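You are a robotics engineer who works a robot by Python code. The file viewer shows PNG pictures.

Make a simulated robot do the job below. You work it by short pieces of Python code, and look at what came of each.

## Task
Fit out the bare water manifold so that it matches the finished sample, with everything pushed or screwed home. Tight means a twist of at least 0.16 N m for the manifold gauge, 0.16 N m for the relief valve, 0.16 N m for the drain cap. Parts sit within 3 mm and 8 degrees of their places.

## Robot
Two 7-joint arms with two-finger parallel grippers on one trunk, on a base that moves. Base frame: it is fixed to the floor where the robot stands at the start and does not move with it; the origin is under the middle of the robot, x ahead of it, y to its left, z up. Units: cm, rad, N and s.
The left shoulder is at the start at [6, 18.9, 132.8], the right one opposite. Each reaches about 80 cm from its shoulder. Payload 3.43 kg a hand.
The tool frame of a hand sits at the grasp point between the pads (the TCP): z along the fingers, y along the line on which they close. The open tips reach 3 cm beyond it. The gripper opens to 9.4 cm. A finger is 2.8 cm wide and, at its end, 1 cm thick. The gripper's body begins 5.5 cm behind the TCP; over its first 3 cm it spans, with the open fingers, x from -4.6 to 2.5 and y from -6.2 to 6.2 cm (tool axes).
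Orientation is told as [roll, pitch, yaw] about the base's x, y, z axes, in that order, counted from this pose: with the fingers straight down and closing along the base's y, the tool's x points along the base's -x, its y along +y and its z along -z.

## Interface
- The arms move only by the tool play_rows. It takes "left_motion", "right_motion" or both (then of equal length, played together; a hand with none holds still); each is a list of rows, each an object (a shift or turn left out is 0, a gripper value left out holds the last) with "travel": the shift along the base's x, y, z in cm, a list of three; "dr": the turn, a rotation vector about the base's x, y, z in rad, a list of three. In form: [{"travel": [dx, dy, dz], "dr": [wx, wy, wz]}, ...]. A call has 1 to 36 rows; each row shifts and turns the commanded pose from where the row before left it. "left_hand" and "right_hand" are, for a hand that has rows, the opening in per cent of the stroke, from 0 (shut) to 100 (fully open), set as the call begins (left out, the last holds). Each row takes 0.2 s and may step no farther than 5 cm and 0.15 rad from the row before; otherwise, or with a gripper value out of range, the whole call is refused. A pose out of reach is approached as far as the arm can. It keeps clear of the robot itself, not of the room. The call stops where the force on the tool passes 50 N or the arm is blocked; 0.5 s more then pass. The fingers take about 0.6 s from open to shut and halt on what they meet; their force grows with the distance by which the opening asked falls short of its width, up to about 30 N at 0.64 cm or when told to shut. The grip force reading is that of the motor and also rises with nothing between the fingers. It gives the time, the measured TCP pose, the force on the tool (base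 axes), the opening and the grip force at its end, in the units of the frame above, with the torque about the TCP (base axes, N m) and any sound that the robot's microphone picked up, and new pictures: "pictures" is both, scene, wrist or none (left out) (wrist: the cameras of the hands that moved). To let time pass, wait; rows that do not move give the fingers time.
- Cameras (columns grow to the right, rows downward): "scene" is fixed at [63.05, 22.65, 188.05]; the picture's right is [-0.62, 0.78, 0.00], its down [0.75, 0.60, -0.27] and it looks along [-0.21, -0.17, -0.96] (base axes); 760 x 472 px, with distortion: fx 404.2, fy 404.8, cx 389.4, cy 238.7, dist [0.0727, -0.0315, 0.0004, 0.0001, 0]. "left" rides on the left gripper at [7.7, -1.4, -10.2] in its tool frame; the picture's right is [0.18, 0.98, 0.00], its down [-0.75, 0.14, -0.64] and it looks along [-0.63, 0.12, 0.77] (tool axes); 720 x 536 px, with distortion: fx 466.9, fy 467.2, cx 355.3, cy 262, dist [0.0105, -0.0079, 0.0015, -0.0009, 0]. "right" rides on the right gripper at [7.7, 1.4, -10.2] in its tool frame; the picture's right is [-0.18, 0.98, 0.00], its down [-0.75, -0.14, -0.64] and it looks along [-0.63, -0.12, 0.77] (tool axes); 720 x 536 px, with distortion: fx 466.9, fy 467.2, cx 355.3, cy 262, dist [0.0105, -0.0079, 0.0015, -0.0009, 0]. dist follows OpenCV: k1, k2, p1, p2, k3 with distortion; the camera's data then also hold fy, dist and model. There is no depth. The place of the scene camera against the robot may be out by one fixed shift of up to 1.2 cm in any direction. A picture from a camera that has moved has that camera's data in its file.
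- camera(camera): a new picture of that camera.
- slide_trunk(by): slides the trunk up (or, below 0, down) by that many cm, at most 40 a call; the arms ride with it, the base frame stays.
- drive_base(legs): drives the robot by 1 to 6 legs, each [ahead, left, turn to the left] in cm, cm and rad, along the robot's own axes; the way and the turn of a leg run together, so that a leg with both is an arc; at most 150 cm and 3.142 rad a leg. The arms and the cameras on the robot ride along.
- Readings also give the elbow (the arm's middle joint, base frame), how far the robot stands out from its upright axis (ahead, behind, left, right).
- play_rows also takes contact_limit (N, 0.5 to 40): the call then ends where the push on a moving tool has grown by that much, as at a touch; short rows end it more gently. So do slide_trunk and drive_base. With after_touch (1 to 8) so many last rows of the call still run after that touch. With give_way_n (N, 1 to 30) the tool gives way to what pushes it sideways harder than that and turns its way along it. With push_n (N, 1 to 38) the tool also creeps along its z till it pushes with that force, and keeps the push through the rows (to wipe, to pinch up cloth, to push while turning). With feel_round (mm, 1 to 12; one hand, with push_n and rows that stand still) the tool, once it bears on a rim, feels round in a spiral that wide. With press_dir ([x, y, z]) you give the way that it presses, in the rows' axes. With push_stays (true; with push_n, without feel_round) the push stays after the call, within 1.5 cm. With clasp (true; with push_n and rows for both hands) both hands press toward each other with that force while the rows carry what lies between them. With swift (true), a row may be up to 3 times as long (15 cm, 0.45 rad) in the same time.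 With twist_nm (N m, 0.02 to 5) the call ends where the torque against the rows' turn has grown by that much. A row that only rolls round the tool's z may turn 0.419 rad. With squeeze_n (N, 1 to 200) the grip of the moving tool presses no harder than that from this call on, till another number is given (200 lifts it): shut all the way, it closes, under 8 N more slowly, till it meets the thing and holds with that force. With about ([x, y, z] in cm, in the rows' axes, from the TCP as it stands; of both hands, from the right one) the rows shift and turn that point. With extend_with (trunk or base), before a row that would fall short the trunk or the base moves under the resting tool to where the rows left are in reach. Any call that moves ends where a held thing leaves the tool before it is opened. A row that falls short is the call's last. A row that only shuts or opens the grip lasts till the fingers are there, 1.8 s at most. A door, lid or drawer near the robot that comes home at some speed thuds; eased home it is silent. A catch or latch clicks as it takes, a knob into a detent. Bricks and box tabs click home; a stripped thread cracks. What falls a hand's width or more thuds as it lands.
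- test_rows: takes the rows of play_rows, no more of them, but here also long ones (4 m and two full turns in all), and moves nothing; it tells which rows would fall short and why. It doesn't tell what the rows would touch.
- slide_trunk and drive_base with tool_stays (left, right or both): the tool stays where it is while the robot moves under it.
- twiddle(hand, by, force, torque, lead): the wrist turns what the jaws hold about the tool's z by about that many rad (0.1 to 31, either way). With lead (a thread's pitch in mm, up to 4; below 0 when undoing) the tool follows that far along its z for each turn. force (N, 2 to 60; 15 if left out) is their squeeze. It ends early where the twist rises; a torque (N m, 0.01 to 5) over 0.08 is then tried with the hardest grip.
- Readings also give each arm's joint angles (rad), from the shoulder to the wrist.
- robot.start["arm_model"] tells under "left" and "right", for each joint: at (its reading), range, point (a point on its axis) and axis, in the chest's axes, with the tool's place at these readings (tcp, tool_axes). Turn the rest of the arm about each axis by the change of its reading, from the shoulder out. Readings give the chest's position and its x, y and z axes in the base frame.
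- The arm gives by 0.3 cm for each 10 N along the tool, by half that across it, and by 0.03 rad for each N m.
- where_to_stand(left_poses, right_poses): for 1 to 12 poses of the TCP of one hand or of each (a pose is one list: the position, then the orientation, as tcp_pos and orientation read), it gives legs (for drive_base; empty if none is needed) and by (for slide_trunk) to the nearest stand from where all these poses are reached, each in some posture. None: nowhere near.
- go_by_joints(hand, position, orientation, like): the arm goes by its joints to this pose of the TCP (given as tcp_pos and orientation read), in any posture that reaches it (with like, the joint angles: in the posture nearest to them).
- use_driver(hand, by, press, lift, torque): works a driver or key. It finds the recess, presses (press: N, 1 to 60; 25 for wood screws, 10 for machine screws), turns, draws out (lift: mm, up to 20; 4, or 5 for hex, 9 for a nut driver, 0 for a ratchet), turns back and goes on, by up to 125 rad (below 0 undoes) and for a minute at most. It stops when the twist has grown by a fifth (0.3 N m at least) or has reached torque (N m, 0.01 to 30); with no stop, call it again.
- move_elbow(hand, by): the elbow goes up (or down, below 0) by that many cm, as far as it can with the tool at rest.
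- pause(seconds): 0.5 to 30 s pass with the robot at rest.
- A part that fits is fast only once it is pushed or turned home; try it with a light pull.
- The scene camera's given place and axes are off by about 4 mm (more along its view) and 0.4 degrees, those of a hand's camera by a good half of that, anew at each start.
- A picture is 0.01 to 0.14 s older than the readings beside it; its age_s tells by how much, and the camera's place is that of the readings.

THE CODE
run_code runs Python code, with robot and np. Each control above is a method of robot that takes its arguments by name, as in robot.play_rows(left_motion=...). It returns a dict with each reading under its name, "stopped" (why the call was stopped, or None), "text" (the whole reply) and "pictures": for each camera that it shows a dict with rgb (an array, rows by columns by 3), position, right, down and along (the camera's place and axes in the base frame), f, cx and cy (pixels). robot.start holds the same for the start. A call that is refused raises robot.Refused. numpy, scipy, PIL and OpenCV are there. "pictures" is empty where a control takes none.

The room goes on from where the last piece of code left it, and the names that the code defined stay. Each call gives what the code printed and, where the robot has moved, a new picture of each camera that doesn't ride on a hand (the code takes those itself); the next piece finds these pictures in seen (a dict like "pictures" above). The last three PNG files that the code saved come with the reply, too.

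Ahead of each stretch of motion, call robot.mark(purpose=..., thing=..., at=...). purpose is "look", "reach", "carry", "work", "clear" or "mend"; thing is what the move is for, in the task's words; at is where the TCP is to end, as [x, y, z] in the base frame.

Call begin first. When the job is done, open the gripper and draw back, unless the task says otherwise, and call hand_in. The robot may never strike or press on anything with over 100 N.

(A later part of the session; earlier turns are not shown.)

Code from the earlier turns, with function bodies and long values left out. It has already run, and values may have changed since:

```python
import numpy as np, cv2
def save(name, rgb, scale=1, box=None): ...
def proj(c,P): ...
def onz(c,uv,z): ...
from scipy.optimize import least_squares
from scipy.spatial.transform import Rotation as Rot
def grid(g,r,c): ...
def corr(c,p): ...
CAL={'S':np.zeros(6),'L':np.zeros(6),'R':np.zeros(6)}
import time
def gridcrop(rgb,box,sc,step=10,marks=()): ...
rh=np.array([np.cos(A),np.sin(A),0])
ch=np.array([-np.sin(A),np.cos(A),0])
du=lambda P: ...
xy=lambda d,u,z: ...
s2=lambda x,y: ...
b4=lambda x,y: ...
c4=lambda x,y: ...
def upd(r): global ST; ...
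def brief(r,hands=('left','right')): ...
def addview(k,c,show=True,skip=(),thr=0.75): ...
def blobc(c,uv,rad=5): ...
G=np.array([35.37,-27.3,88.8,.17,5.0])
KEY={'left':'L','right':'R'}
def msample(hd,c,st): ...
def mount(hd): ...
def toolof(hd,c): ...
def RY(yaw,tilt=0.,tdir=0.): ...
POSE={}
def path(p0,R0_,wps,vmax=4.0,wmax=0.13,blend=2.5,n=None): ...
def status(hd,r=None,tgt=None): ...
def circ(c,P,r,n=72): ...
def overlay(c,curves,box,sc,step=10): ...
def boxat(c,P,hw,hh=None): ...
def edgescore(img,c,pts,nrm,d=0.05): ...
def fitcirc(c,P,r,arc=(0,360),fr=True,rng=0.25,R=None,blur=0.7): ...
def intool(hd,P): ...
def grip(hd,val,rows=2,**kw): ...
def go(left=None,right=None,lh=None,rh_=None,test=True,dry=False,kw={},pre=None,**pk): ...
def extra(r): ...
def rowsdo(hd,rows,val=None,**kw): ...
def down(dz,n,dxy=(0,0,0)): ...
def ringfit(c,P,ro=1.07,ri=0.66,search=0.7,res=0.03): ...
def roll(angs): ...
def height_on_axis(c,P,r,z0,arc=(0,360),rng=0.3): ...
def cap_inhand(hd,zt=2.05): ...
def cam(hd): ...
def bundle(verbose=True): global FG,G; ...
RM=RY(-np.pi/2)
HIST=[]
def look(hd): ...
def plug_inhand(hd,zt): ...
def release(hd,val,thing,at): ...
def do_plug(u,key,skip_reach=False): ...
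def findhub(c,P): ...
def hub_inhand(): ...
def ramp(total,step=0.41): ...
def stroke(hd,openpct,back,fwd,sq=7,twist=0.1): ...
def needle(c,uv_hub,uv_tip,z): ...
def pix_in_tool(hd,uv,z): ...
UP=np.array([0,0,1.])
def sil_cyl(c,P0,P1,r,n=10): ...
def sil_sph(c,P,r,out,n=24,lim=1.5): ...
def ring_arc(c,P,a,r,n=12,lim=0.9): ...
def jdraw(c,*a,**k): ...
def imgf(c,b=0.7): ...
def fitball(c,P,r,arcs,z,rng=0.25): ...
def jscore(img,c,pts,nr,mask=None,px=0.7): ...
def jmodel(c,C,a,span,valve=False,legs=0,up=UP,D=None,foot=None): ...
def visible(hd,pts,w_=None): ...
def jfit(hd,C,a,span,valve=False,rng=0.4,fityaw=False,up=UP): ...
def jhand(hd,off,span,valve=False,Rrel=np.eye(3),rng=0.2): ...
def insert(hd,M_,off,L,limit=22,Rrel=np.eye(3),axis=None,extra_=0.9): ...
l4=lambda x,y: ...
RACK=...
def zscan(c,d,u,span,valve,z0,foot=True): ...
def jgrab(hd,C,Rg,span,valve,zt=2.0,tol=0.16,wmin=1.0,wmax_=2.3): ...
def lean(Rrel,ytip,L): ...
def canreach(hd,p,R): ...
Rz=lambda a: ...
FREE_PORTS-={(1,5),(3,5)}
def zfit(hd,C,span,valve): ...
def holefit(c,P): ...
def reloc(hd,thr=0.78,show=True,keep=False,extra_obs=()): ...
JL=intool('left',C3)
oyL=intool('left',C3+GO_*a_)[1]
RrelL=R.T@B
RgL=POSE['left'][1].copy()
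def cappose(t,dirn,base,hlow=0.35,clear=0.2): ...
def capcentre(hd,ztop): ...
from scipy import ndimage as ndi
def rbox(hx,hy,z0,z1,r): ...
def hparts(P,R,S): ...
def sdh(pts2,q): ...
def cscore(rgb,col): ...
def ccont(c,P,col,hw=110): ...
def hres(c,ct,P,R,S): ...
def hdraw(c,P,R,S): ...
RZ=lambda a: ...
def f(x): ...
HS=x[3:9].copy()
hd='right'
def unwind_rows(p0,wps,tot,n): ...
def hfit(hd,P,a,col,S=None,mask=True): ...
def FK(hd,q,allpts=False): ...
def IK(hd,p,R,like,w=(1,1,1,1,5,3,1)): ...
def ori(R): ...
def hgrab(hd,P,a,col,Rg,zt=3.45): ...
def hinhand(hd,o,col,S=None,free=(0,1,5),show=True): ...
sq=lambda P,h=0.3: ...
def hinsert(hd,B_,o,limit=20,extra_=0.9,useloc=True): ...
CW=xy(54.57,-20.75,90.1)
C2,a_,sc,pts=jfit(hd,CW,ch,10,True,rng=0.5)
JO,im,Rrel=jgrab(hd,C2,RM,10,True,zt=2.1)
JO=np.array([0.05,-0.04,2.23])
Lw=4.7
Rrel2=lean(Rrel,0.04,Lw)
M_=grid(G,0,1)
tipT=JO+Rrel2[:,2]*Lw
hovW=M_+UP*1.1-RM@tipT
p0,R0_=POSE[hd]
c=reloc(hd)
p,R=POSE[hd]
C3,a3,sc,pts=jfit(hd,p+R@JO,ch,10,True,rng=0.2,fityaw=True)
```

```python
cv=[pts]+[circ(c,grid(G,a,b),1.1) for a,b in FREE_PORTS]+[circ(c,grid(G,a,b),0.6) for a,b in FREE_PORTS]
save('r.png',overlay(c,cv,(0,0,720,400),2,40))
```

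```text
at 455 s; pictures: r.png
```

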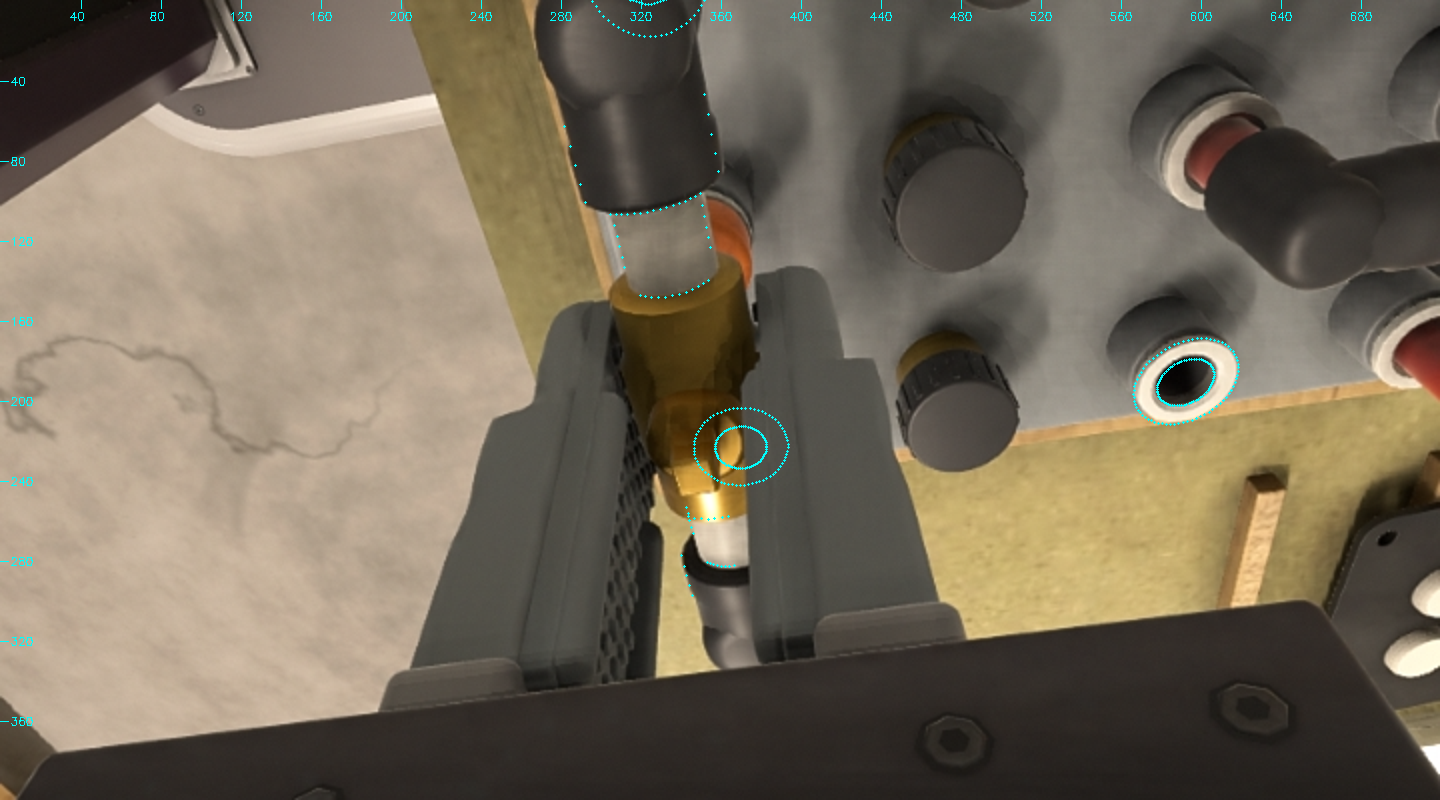

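```python
JO=np.array([0.06,-0.045,2.23])
robot.mark(purpose='work',thing='white valve bridge',at=list(map(float,M_+UP*(3.25+2.23))))
r=insert(hd,M_,JO,Lw,limit=22,Rrel=Rrel2,axis=ch)
save('r.png',cam(hd)['rgb'])
```

```text
to go [-0.07 -0.22  0.  ] height 1.01 yaw -0.0094
  > heard: snap
  > stopped in row 12 (right hand): the force on the tool changed by as much as was asked; the commanded pose now lies on the row's line, as far along as the tool got
right duz [ 30.21 -27.81  94.4 ] rv [0.001, -0.002, -1.575] F(duz) [-3.66  1.74  2.2 ] M [ 0.01 -0.01  0.06] w 1.95 g 30.1 j7 2.138
reloc [(2, 0)] shift [-0.01 -0.03  0.02] res [0.]
bar centre [ 30.16 -27.78  92.19] above rim 3.14
at 458 s; pictures: scene, r.png
```

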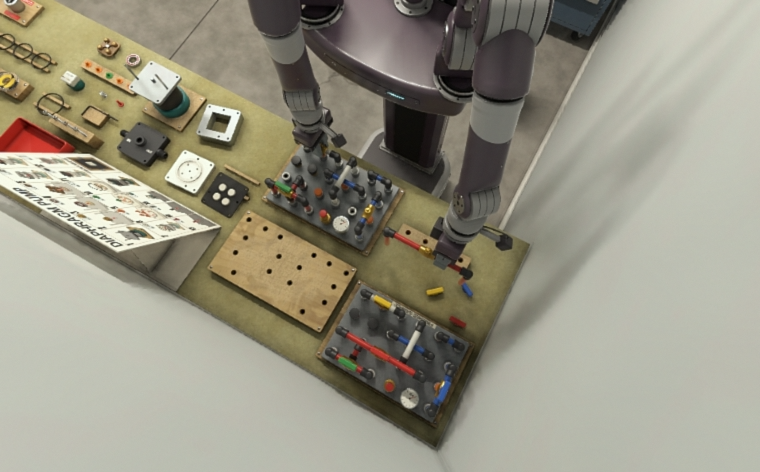

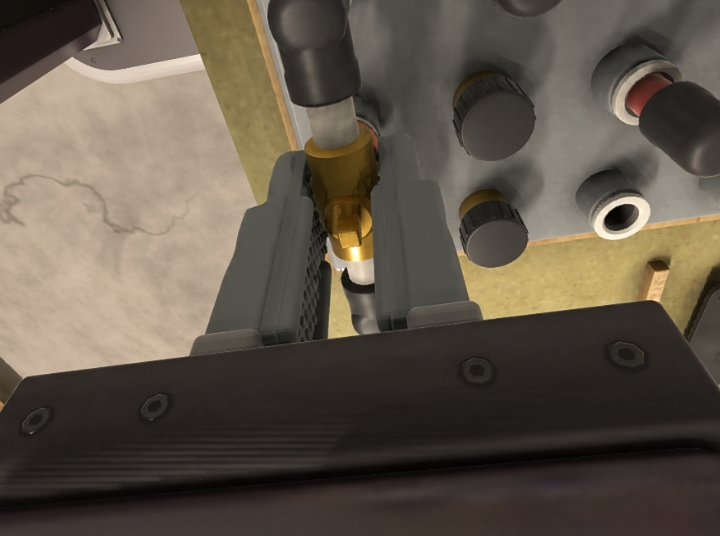

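```python
FREE_PORTS.discard((0,0)); FREE_PORTS.discard((0,2))
print(JL,oyL,np.round(RrelL,3),np.round(Rot.from_matrix(RgL@RY(-np.pi/2,0.29).T).as_rotvec(),4))
look('left'); pl,Rl=POSE['left']
Ll=10.03; JL2=np.array([JL[0],0.03,JL[2]]); RrelL2=lean(RrelL,0.1,Ll); tipL=JL2+RrelL2[:,2]*Ll
# hand orientation that stands the legs upright with the bar along the row
Bw=np.c_[ch,np.cross(-UP,ch),-UP]; RtL=Bw@RrelL2.T
print('turn',np.round(du(Rot.from_matrix(RtL@Rl.T).as_rotvec()),3))
ML=grid(G,2,2); hovL=ML+UP*1.2-RtL@tipL; print(du(hovL),du(pl))
p0,R0_=POSE['right']
WR=[(p0+UP*5,R0_,2.5),(xy(32,-35,103),RY(-0.9),3.5),(xy(37,-44,103),RY(0),3.0)]
WL=[(pl+UP*7.5-ch*1.0,RtL,2.6),(xy(41,6,112),RtL,3.8),(np.r_[hovL[:2],112]+ch*2,RtL,4.2),(hovL+UP*6.5,RtL,3.0),(hovL,RtL,2.0)]
go(left=WL,right=WR,dry=True)
```

```text
[-3.58  0.17  2.4 ] 0.13722000016246774 [[ 1.    0.    0.  ]
 [-0.    0.96 -0.29]
 [-0.    0.29  0.96]] [ 0. -0. -0.]
turn [-0.    0.01 -0.  ]
[ 39.48 -19.21 102.57] [ 43.04  13.06 103.31]
TEST 17 every row is in reach
at 458 s; pictures: scene
```

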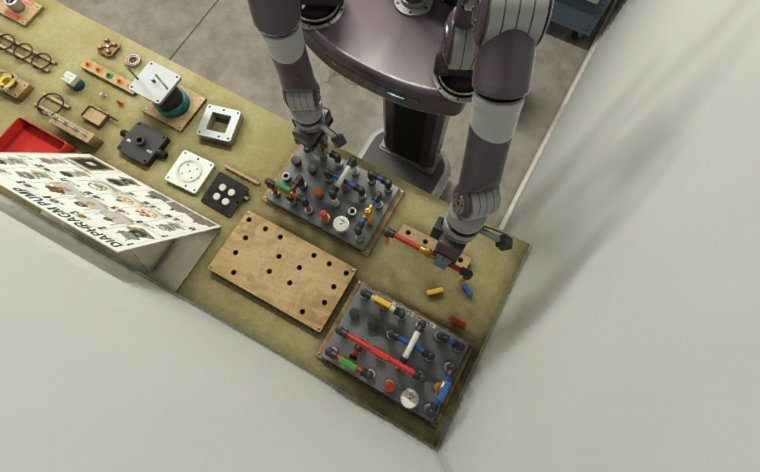

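```python
release('right',33,'white valve bridge',xy(37,-45,103))
p0,R0_=POSE['right']; look('left'); pl,Rl=POSE['left']
WR=[(p0+UP*4.5,R0_,2.8),(xy(31.5,-36,102.5),RY(-0.9),3.8),(xy(37,-45,103),RY(0),3.2)]
rr=path(p0,R0_,WR,wmax=0.145); rl=path(pl,Rl,WL,n=20); print(len(rr))
rr=rr+[{'travel':[0,0,0]}]*(len(rl)-len(rr))
a,b,Ra=p0.copy(),pl.copy(),R0_
dm=[]
for x_,y_ in zip(rr,rl):
    a=a+x_['travel']; b=b+y_['travel']; Ra=Rot.from_rotvec(x_.get('dr',[0,0,0])).as_matrix()@Ra
    far=b+RtL@JL2-ch*11
    pts_=[a+Ra@np.array(v) for v in ([-4.6,6.2,-6],[-4.6,-6.2,-6],[2.5,6.2,-6],[2.5,-6.2,-6],[10,1.4,-10])]
    dm.append(round(min(np.linalg.norm((q-far)[:2]) for q in pts_),1))
print(dm)
assert min(dm)>3.5 and 'every row' in robot.test_rows(left_motion=rl,right_motion=rr)['text']
robot.mark(purpose='carry',thing='long red valve bridge',at=list(map(float,hovL-UP*2.7)))
r=upd(robot.play_rows(left_motion=rl,right_motion=rr)); extra(r); time.sleep(0.3)
look('left'); look('right'); status('left',r,(hovL,RtL)); status('right',r)
cl=reloc('left'); cr=reloc('right'); save('l.png',cl['rgb']); save('r.png',cr['rgb'])
```

```text
right duz [ 30.   -27.87  94.34] rv [-0.0, -0.001, -1.574] F(duz) [-1.19 -0.41 -0.3 ] M [-0.01 -0.01  0.  ] w 3.05 g 0.1 j7 2.138
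14
[np.float64(20.4), np.float64(20.3), np.float64(21.3), np.float64(23.0), np.float64(23.8), np.float64(23.3), np.float64(21.4), np.float64(19.3), np.float64(17.1), np.float64(15.2), np.float64(13.4), np.float64(11.4), np.float64(8.8), np.float64(6.7), np.float64(5.5), np.float64(5.2), np.float64(5.2), np.float64(5.2), np.float64(5.2), np.float64(5.2)]
left duz [ 39.36 -19.25 102.64] rv [0.22, -0.219, -1.56] F(duz) [ 0.18 -0.74 -0.5 ] M [ 0.02  0.01 -0.04] w 1.13 g 29.7 j7 -0.504 err [-0.11 -0.04  0.07] [0.001, 0.0, 0.002]
right duz [ 37.11 -45.12 102.85] rv [0.006, 0.002, -0.006] F(duz) [ 0.3  -0.05  0.2 ] M [-0.01  0.02 -0.01] w 3.05 g 0.0 j7 -0.182
reloc ['h4', 'h5', 'h7', 'h8', 'h9', 'h11'] shift [-0.05 -0.03  0.02] res [0.4 0.2 0.3 0.6 0.3 0.7]
reloc ['h0', 'h4'] shift [ 0.03 -0.02  0.01] res [0.3 0.3]
at 464 s; pictures: scene, l.png, r.png
```

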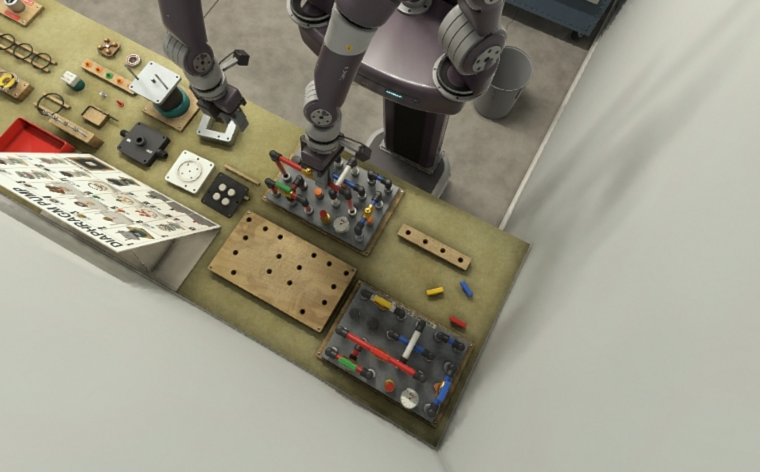

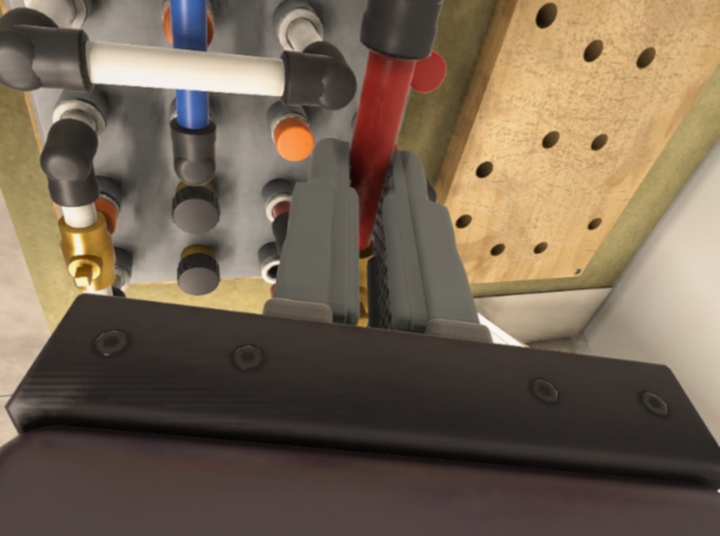

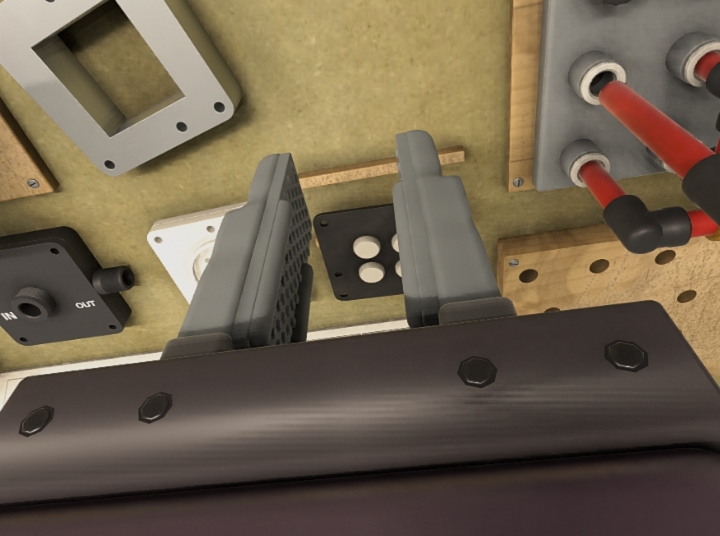

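```python
def tube(c,P0,P1,r,n=24):
    a=(P1-P0)/np.linalg.norm(P1-P0); out=[]
    for t in np.linspace(0,1,n):
        P=P0+(P1-P0)*t; v=np.cross(a,P-c['position']); v/=np.linalg.norm(v); out+= [P+v*r,P-v*r]
    return proj(c,np.array(out))
p,R=POSE['left']; B=R@RrelL2; Cb=p+R@JL2
far_top=Cb-B[:,0]*10; far_tip=far_top+B[:,2]*Ll; near_top=Cb+B[:,0]*10; near_tip=near_top+B[:,2]*Ll
print('far',du(far_tip-grid(G,2,0)),'near',du(near_tip-grid(G,2,4)))
P20=grid(G,2,0)
save('h0.png',overlay(cr,[tube(cr,far_top,far_tip,0.6,40),circ(cr,far_tip,0.6,30),circ(cr,P20,1.1),circ(cr,P20,0.6)],(560,40,720,220),6,10))
C3,a3,sc,pts=jfit('left',Cb,B[:,0],20,True,rng=0.25,fityaw=False); print('in hand',intool('left',C3),sc)
save('h1.png',overlay(cl,[pts,circ(cl,P20,1.1),circ(cl,P20,0.6),tube(cl,far_top,far_tip,0.6,20)],(230,0,470,330),3,20))
```

```text
far [-0.14 -0.07  1.29] near [-0.18 -0.06  1.3 ]
in hand [-3.68  0.05  2.4 ] 14.922945976257324
at 464 s; pictures: h0.png, h1.png
```

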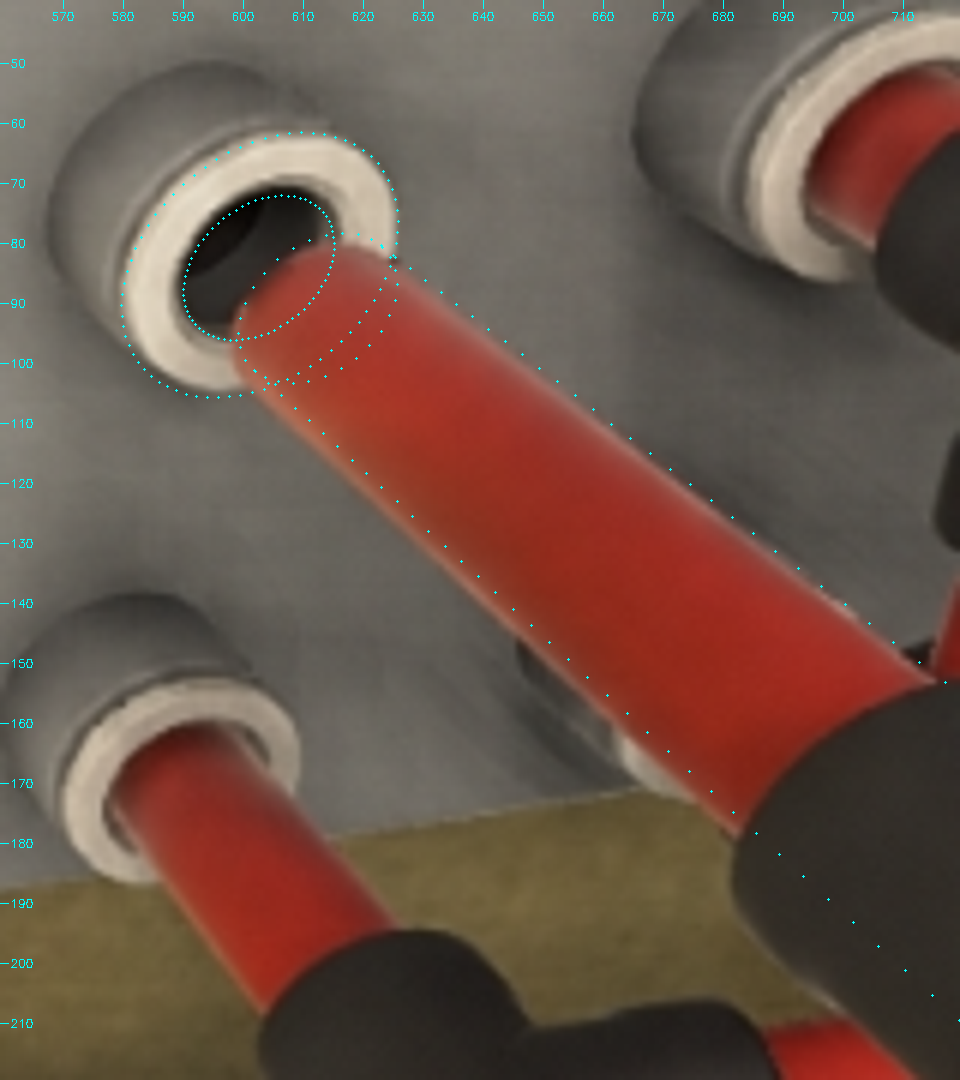

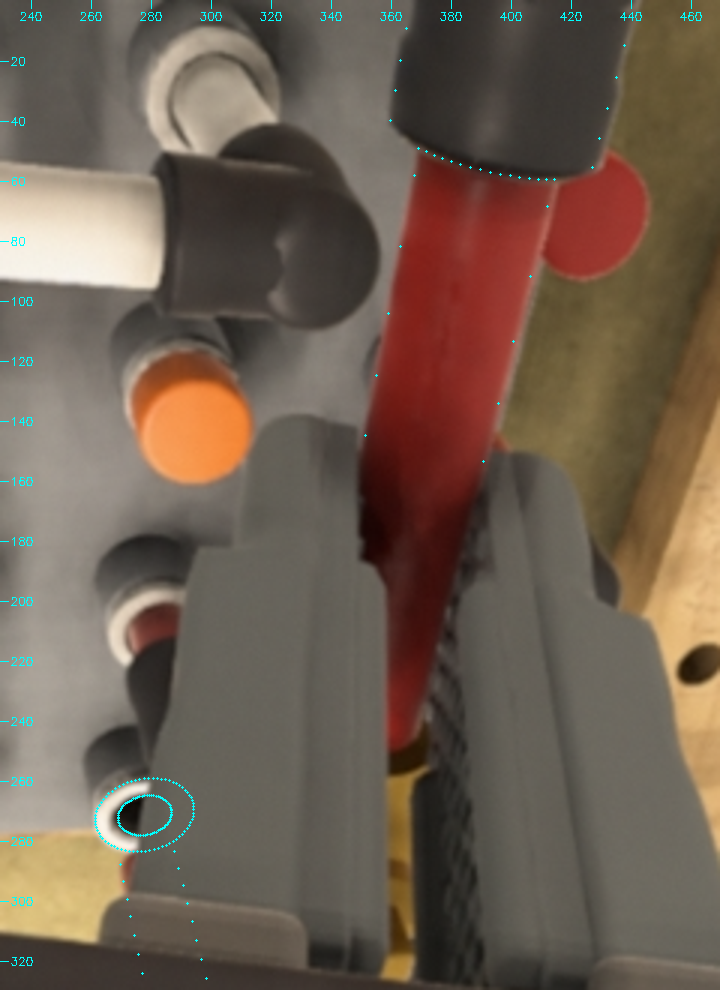

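```python
JL2=np.array([-3.66,0.05,2.4])
robot.mark(purpose='work',thing='long red valve bridge',at=list(map(float,hovL-UP*2.7)))
r=insert('left',ML,JL2,Ll,limit=27,Rrel=RrelL2,axis=ch,extra_=1.1)
cl=cam('left'); look('right'); cr=reloc('right')
p,R=POSE['left']; B=R@RrelL2; Cb=p+R@JL2
far_top=Cb-B[:,0]*10; near_top=Cb+B[:,0]*10
print('far',du(far_top-grid(G,2,0)),'near',du(near_top-grid(G,2,4)))
save('r.png',cr['rgb']); 
C3,a3,sc,pts=jfit('left',Cb,B[:,0],20,True,rng=0.25,fityaw=False); print('in hand',intool('left',C3),sc)
save('l.png',overlay(cl,[pts],(0,0,720,400),2,40))
```

```text
to go [0.14 0.14 0.  ] height 1.29 yaw -0.0019
  > heard: snap
  > stopped in row 12 (left hand): the force on the tool changed by as much as was asked; the commanded pose now lies on the row's line, as far along as the tool got
left duz [ 39.45 -19.19  99.85] rv [0.228, -0.228, -1.561] F(duz) [-4.76 -1.11  1.2 ] M [-0.03 -0.08 -0.03] w 1.14 g 30.2 j7 -0.363
reloc ['h4', 'h5', 'h7', 'h8', 'h9', 'h11'] shift [-0.03  0.07  0.01] res [0.2 0.1 0.5 0.6 0.3 0.8]
bar centre [ 40.14 -22.78  97.57] above rim 8.52
reloc ['h0', 'h4'] shift [ 0.04 -0.06 -0.01] res [0.2 0.6]
far [-0.    0.01  8.52] near [-0.03  0.03  8.53]
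in hand [-3.68  0.03  2.39] 15.160086631774902
at 467 s; pictures: scene, r.png, l.png
```

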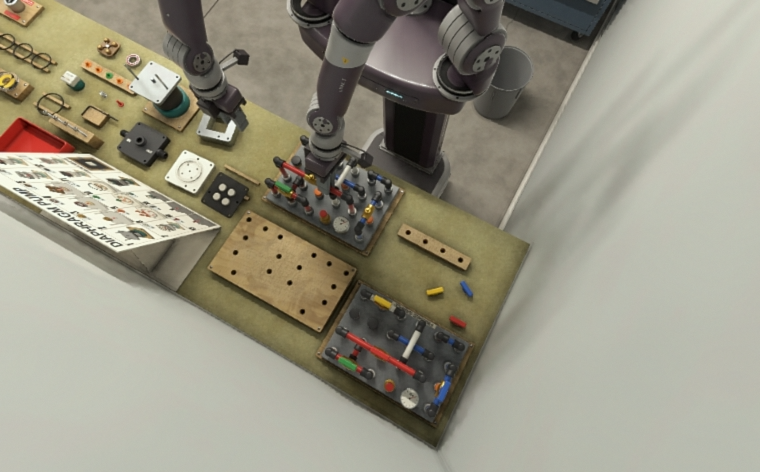

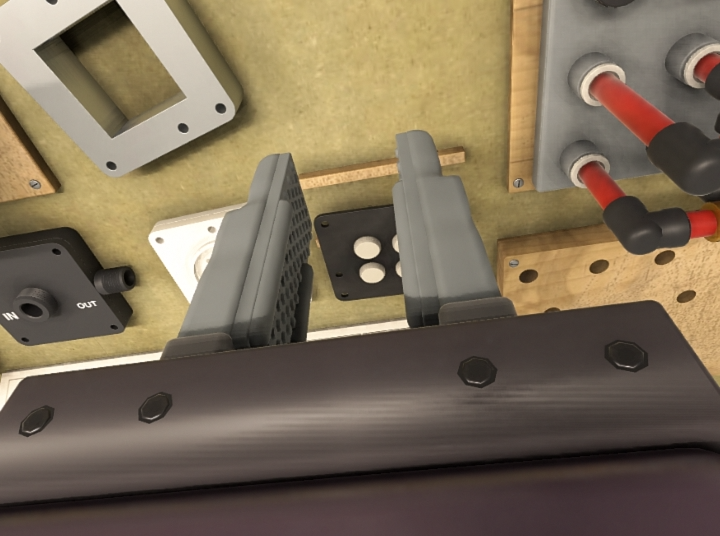

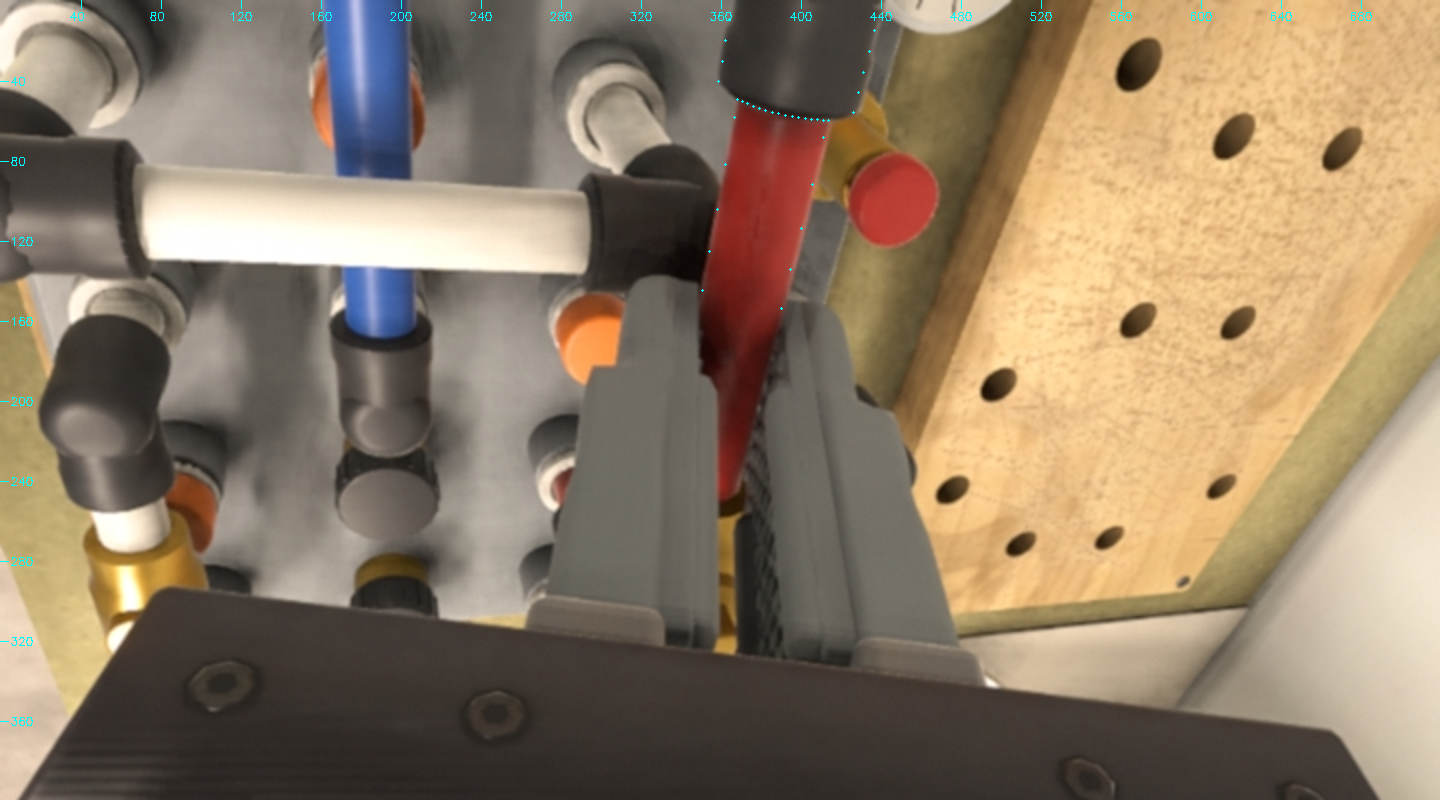

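```python
idx=[i for i,(h_,c_) in enumerate(HIST) if h_=='right'][-3:]; print(idx)
P20=grid(G,2,0)
ims=[]
for i,(ctr,zz) in zip((idx[-2],idx[-1]),((P20+rh*-0.12+ch*-0.14,1.29+Ll),(P20,8.52))):
    c_=corr(HIST[i][1],CAL[KEY['right']])
    # align this picture on the port rim
    c_=cr
    rgb=HIST[i][1]['rgb']; d_=dict(cr); d_['rgb']=rgb
    img=imgf(d_,0.8)
    best=[]
    for dz in np.arange(1.4,3.0,0.02):
        t=np.linspace(0,2*np.pi,90,endpoint=False); rr_=0.85
        dirs=np.c_[np.cos(t),np.sin(t),0*t]; toc=(cr['position']-ctr); toc[2]=0; toc/=np.linalg.norm(toc)
        m=dirs@toc>0.75
        a=proj(cr,ctr+UP*(zz-dz+0.06)+dirs[m]*rr_); b=proj(cr,ctr+UP*(zz-dz-0.06)+dirs[m]*rr_)
        red=rgb[...,0].astype(float)
        f_=lambda q:ndi.map_coordinates(red,[q[:,1],q[:,0]],order=1)
        best.append(((f_(b)-f_(a)).mean(),dz))
    print(i,max(best))
    ims.append(overlay(d_,[circ(cr,ctr+UP*(zz-max(best)[1]),0.85)],(560,40,720,220),4,20))
save('h0.png',np.hstack(ims))
```

```text
[147, 150, 152]
150 (np.float64(65.19662347605387), np.float64(2.0000000000000004))
152 (np.float64(64.86636578059435), np.float64(1.9800000000000004))
at 467 s; pictures: h0.png
```

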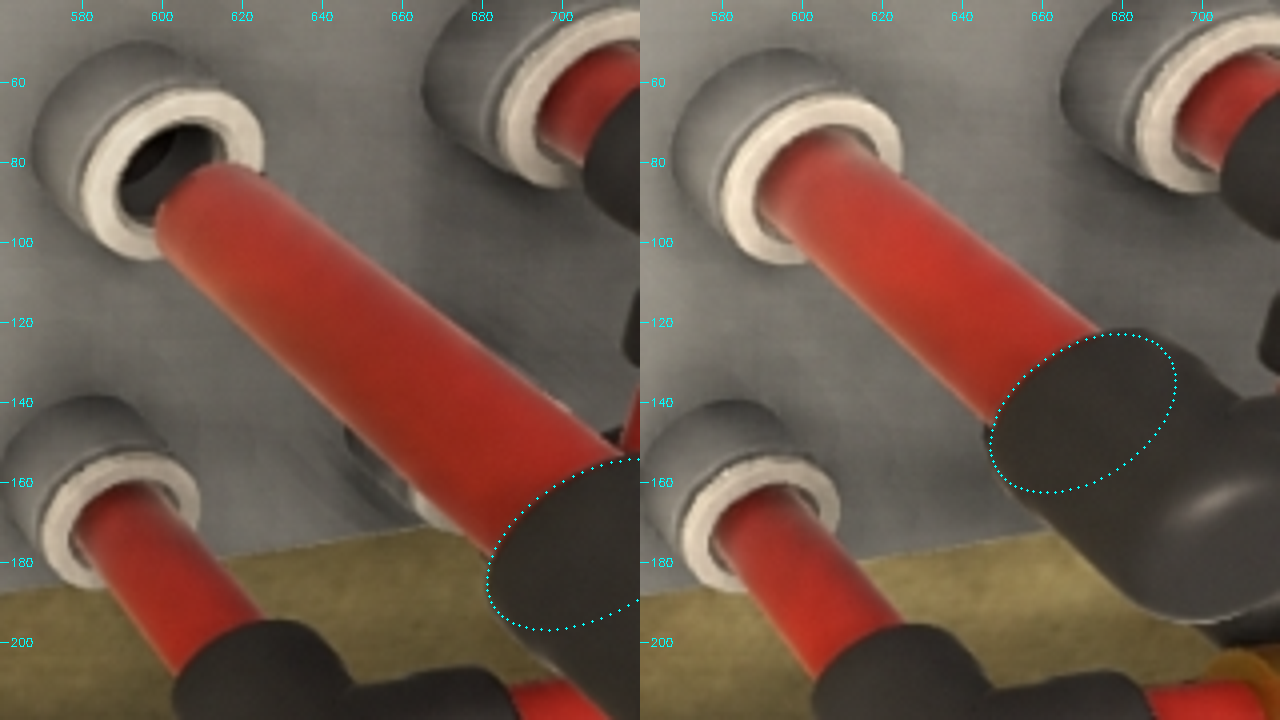

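```python
FREE_PORTS.clear()
print(list(CAL.keys()),KEY)
HP={'yellow':xy(47.6,15.3,85),'red':xy(51.7,23.4,85),'blue':xy(43.4,21.8,85)}
found={k:[] for k in HP}
for col,P in HP.items():
    for i,(h_,c_) in enumerate(HIST):
        cc=corr(c_,CAL[KEY[h_]])
        if (P-cc['position'])@cc['along']<3: continue
        uv=proj(cc,P+UP*1.4)
        if 30<uv[0]<690 and 30<uv[1]<330 and np.linalg.norm(P-cc['position'])<50:
            sub=c_['rgb'][int(uv[1])-12:int(uv[1])+12,int(uv[0])-12:int(uv[0])+12]
            g=(cscore(sub,col)>0).mean()
            if g>0.15: found[col].append(i); print(col,i,h_,du(cc['position']),np.round(uv),round(g,2))
sc=robot.camera(camera='scene')['pictures']['scene']
scc=corr(sc,CAL['scene']) if 'scene' in CAL else sc
save('s.png',overlay(scc,[[proj(scc,P+UP*1.4) for P in HP.values()]],(410,265,490,345),10,10))
```

```text
['S', 'L', 'R'] {'left': 'L', 'right': 'R'}
yellow 12 left [ 36.5   19.66 100.52] [676. 131.] 1.0
yellow 13 left [ 36.27  19.56 100.57] [686. 128.] 1.0
yellow 17 left [ 36.17  24.79 100.58] [599. 253.] 0.87
yellow 18 left [ 36.18  24.79 100.58] [600. 254.] 0.88
yellow 94 left [ 32.51 -10.76 109.75] [655. 231.] 0.76
yellow 95 left [ 32.55 -10.82 107.42] [669. 257.] 0.79
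yellow 96 left [ 32.59 -10.81 107.33] [673. 260.] 0.77
blue 17 left [ 36.17  24.79 100.58] [580.  62.] 1.0
blue 18 left [ 36.18  24.79 100.58] [581.  62.] 1.0
at 467 s; pictures: s.png
```

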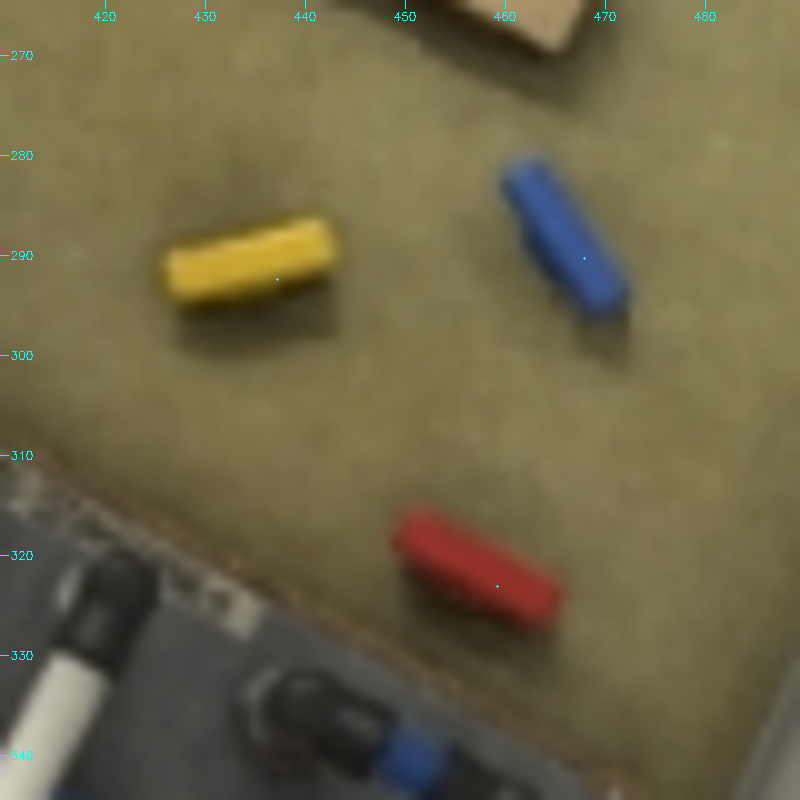

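```python
scc=corr(sc,CAL['S'])
ends={'yellow':((426,292.5),(443.3,288.5)),'blue':((461.3,280.8),(471,295.6)),'red':((449.6,316.8),(465.3,325.6))}
HP={};HA={}
for col,(a,b) in ends.items():
    Pa,Pb=onz(scc,np.array(a,float),86.6),onz(scc,np.array(b,float),86.6); v=du(Pb-Pa)
    HP[col]=np.r_[((Pa+Pb)/2)[:2],85]; HA[col]=float(np.arctan2((Pb-Pa)@ch,(Pb-Pa)@rh)); print(col,du(HP[col]),round(HA[col],3),round(float(np.linalg.norm(Pb-Pa)),2))
ims=[]
for col,i in (('yellow',17),('blue',17),('yellow',12)):
    c_=corr(HIST[i][1],CAL['L']); ct=ccont(c_,HP[col]+UP*1.3,col)
    o=least_squares(lambda x:hres(c_,ct,HP[col]+[x[0],x[1],0],RZ(HA[col]+x[2]),HS),np.zeros(3),loss='soft_l1',f_scale=0.7,x_scale=0.1)
    P2=HP[col]+[o.x[0],o.x[1],0]; print(col,i,du(P2),round(HA[col]+o.x[2],3),np.median(np.abs(o.fun)))
    ims.append(overlay(c_,hdraw(c_,P2,RZ(HA[col]+o.x[2]),HS)+[ct[::2]],boxat(c_,P2+UP,80,80),3,20))
save('h0.png',np.hstack(ims))
save('s.png',sc['rgb'],6,(310,275,490,425))
```

```text
yellow [47.72 15.2  85.  ] 2.302 4.43
blue [43.42 21.76 85.  ] 1.044 4.28
red [51.67 23.4  85.  ] 1.565 4.23
yellow 17 [47.72 15.29 85.  ] 2.375 2.2516915022209787
blue 17 [43.35 21.7  85.  ] 1.062 0.12680341531546446
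yellow 12 [47.73 15.27 85.  ] 2.32 0.9434706834709417
at 467 s; pictures: h0.png, s.png
```

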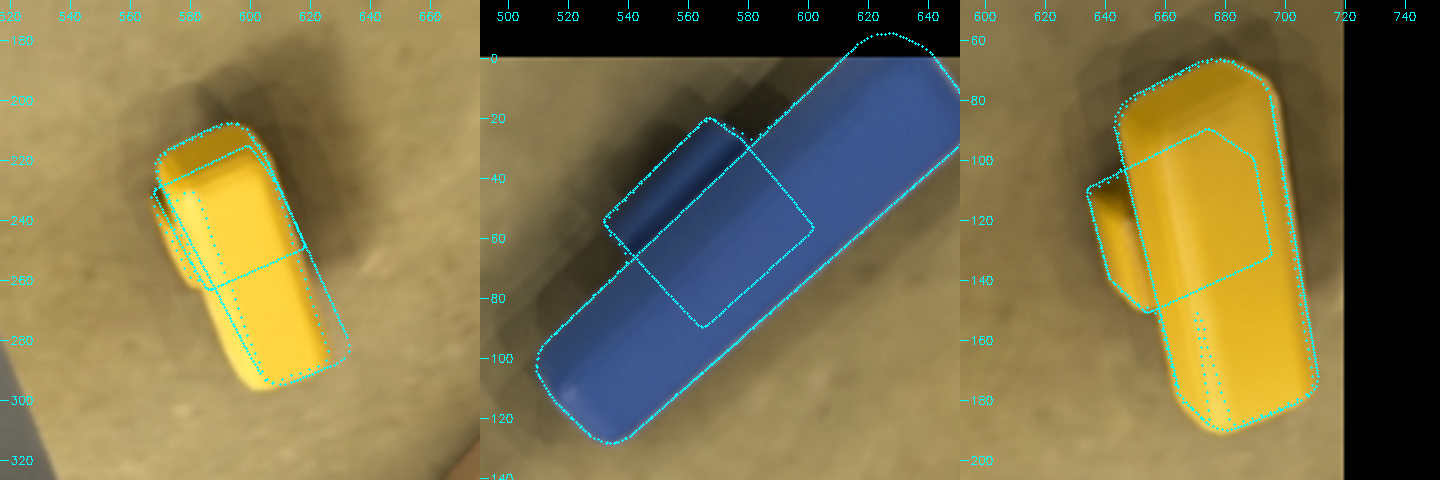

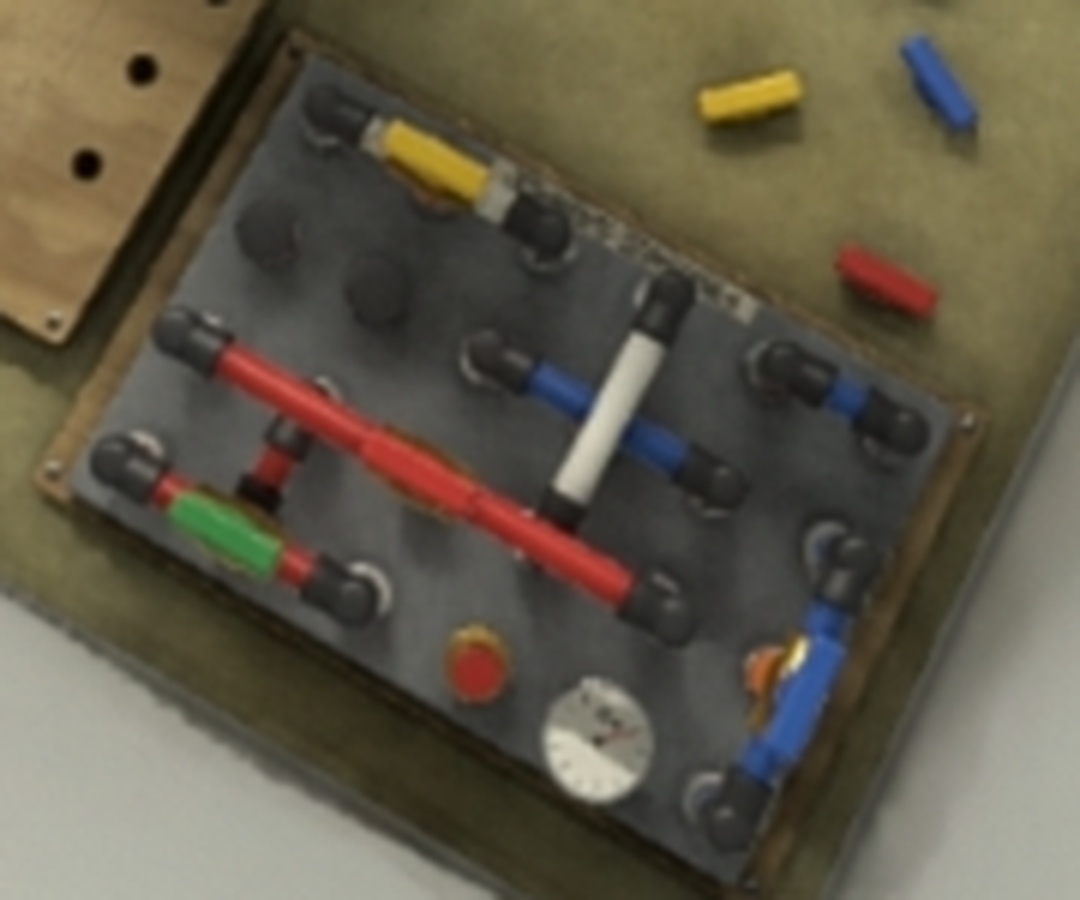

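```python
def cscore(rgb,col):
    f=rgb.astype(float); r,g,b=f[...,0],f[...,1],f[...,2]; s=r+g+b+25
    return {'green':(g-r)/s-0.06,'blue':(b-r)/s-0.04,'red':(r-g)/s-0.2,'yellow':((r+g)/2-b)/s-0.2}[col]
HP['yellow']=xy(47.72,15.25,85); HA['yellow']=2.31; HP['blue']=xy(43.38,21.72,85); HA['blue']=1.055
for nm,uv,z in (('blue short a',(441.7,336.7),92.3),('blue short b',(459.2,345.8),92.3),('white plain',(421.2,324.2),95),('white valve b',(400,313.3),92.3),('board corner',(474.5,343.5),86)):
    print(nm,du(onz(scc,np.array(uv),z)))
YAWG={'yellow':HA['yellow']-np.pi,'blue':HA['blue'],'red':HA['red']}
for col in HP:
    p=HP[col]+UP*3.45; R=RY(YAWG[col])
    print(col,'body',[du(p+R@np.array([x_,y_,-5.5])).round(1).tolist() for x_ in(-4.6,2.5) for y_ in(-6.2,6.2)],'cam',du(p+R@np.array([7.7,-1.4,-10.2])),canreach('left',p,R))
```

```text
blue short a [57.29 21.16 92.3 ]
blue short b [57.15 25.48 92.3 ]
white plain [57.36 15.73 95.  ]
white valve b [57.3  10.43 92.3 ]
board corner [54.29 29.32 86.  ]
yellow body [[46.2, 7.7, 94.0], [55.4, 16.0, 94.0], [41.5, 12.9, 94.0], [50.6, 21.3, 94.0]] cam [41.5  20.   98.65] every row is in reach
blue body [[51.0, 22.7, 94.0], [40.3, 28.8, 94.0], [47.5, 16.5, 94.0], [36.8, 22.6, 94.0]] cam [40.8  14.33 98.65] every row is in reach
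red body [[57.9, 28.0, 94.0], [45.5, 28.0, 94.0], [57.9, 20.9, 94.0], [45.5, 20.9, 94.0]] cam [53.02 15.69 98.65] every row is in reach
at 467 s; pictures: scene
```

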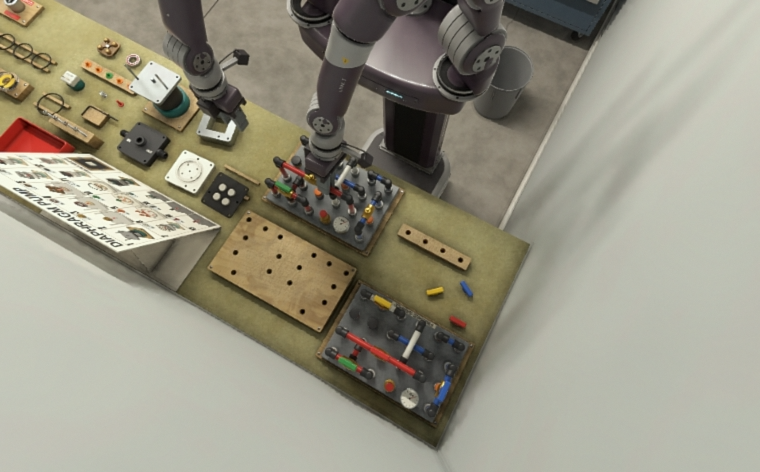

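```python
hd='left'; col='yellow'
p0,R0_=POSE[hd]
release(hd,22,'long red valve bridge',p0-R0_[:,2]*4)
p0,R0_=POSE[hd]; Rg=RY(YAWG[col]); P=HP[col]
robot.mark(purpose='reach',thing='yellow handle',at=list(map(float,P+UP*3.45)))
r=go(left=[(p0-R0_[:,2]*4.2,R0_,2.2),(xy(42,-3,104),RY(-1.15,0.1),4.4),(P+UP*15-ch*2.5-rh*1,Rg,4.4),(P+UP*8,Rg,2.6)])
P2,a2,im=hfit(hd,P,HA[col],col); save('h0.png',im); save('l.png',cam(hd)['rgb'])
```

```text
left duz [ 39.63 -19.22  99.74] rv [0.229, -0.227, -1.562] F(duz) [-0.84  0.45  0.2 ] M [-0.01  0.01 -0.01] w 2.03 g 0.1 j7 -0.361
left duz [47.63 15.3  92.83] rv [-0.011, 0.003, -0.834] F(duz) [ 0.23 -1.05  0.5 ] M [ 0.01 -0.    0.01] w 2.03 g 0.1 j7 -1.251 err [-0.09  0.05 -0.17] [-0.009, 0.007, -0.003]
hfit yellow [47.62 15.27 85.47] yaw 2.278 n 144 rms 3.24 in tool [-0.    0.06  7.36]
at 472 s; pictures: scene, h0.png, l.png
```

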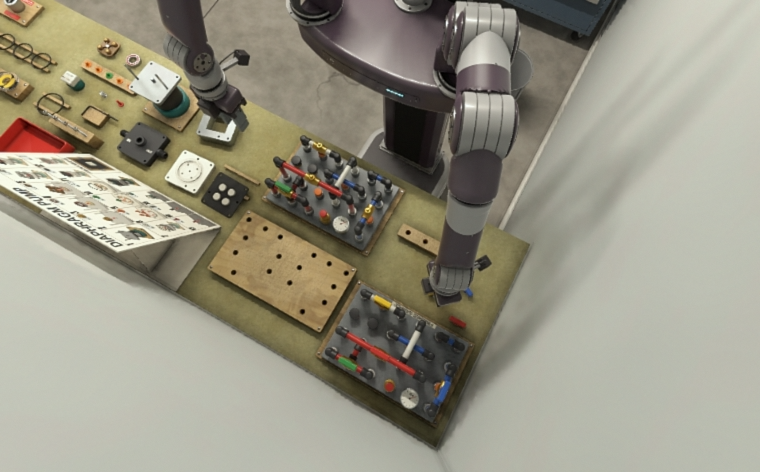

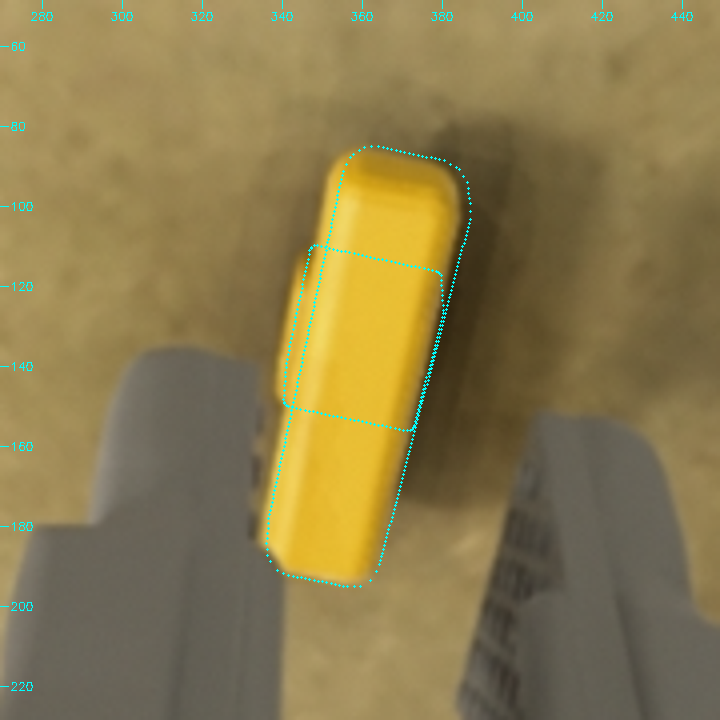

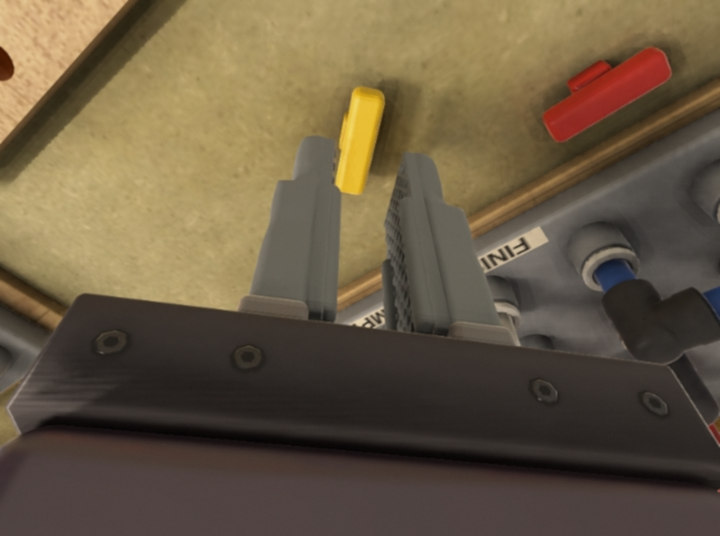

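```python
def cscore(rgb,col):
    f=rgb.astype(float); r,g,b=f[...,0],f[...,1],f[...,2]; s=r+g+b+25
    return {'green':(g-r)/s-0.06,'blue':(b-r)/s-0.04,'red':(r-g)/s-0.2,'yellow':((r+g)/2-b-0.12*s-48)/300}[col]
P2,a2,im=hfit(hd,P,HA[col],col); save('h0.png',im)
Pr,ar,im=hfit(hd,HP['red'],HA['red'],'red'); save('h1.png',im)
```

```text
hfit yellow [47.73 15.08 85.03] yaw 2.299 n 125 rms 0.36 in tool [-0.22  0.02  7.8 ]
hfit red [51.54 23.21 85.14] yaw 1.583 n 203 rms 0.46 in tool [3.24 8.3  7.6 ]
at 472 s; pictures: h0.png, h1.png
```

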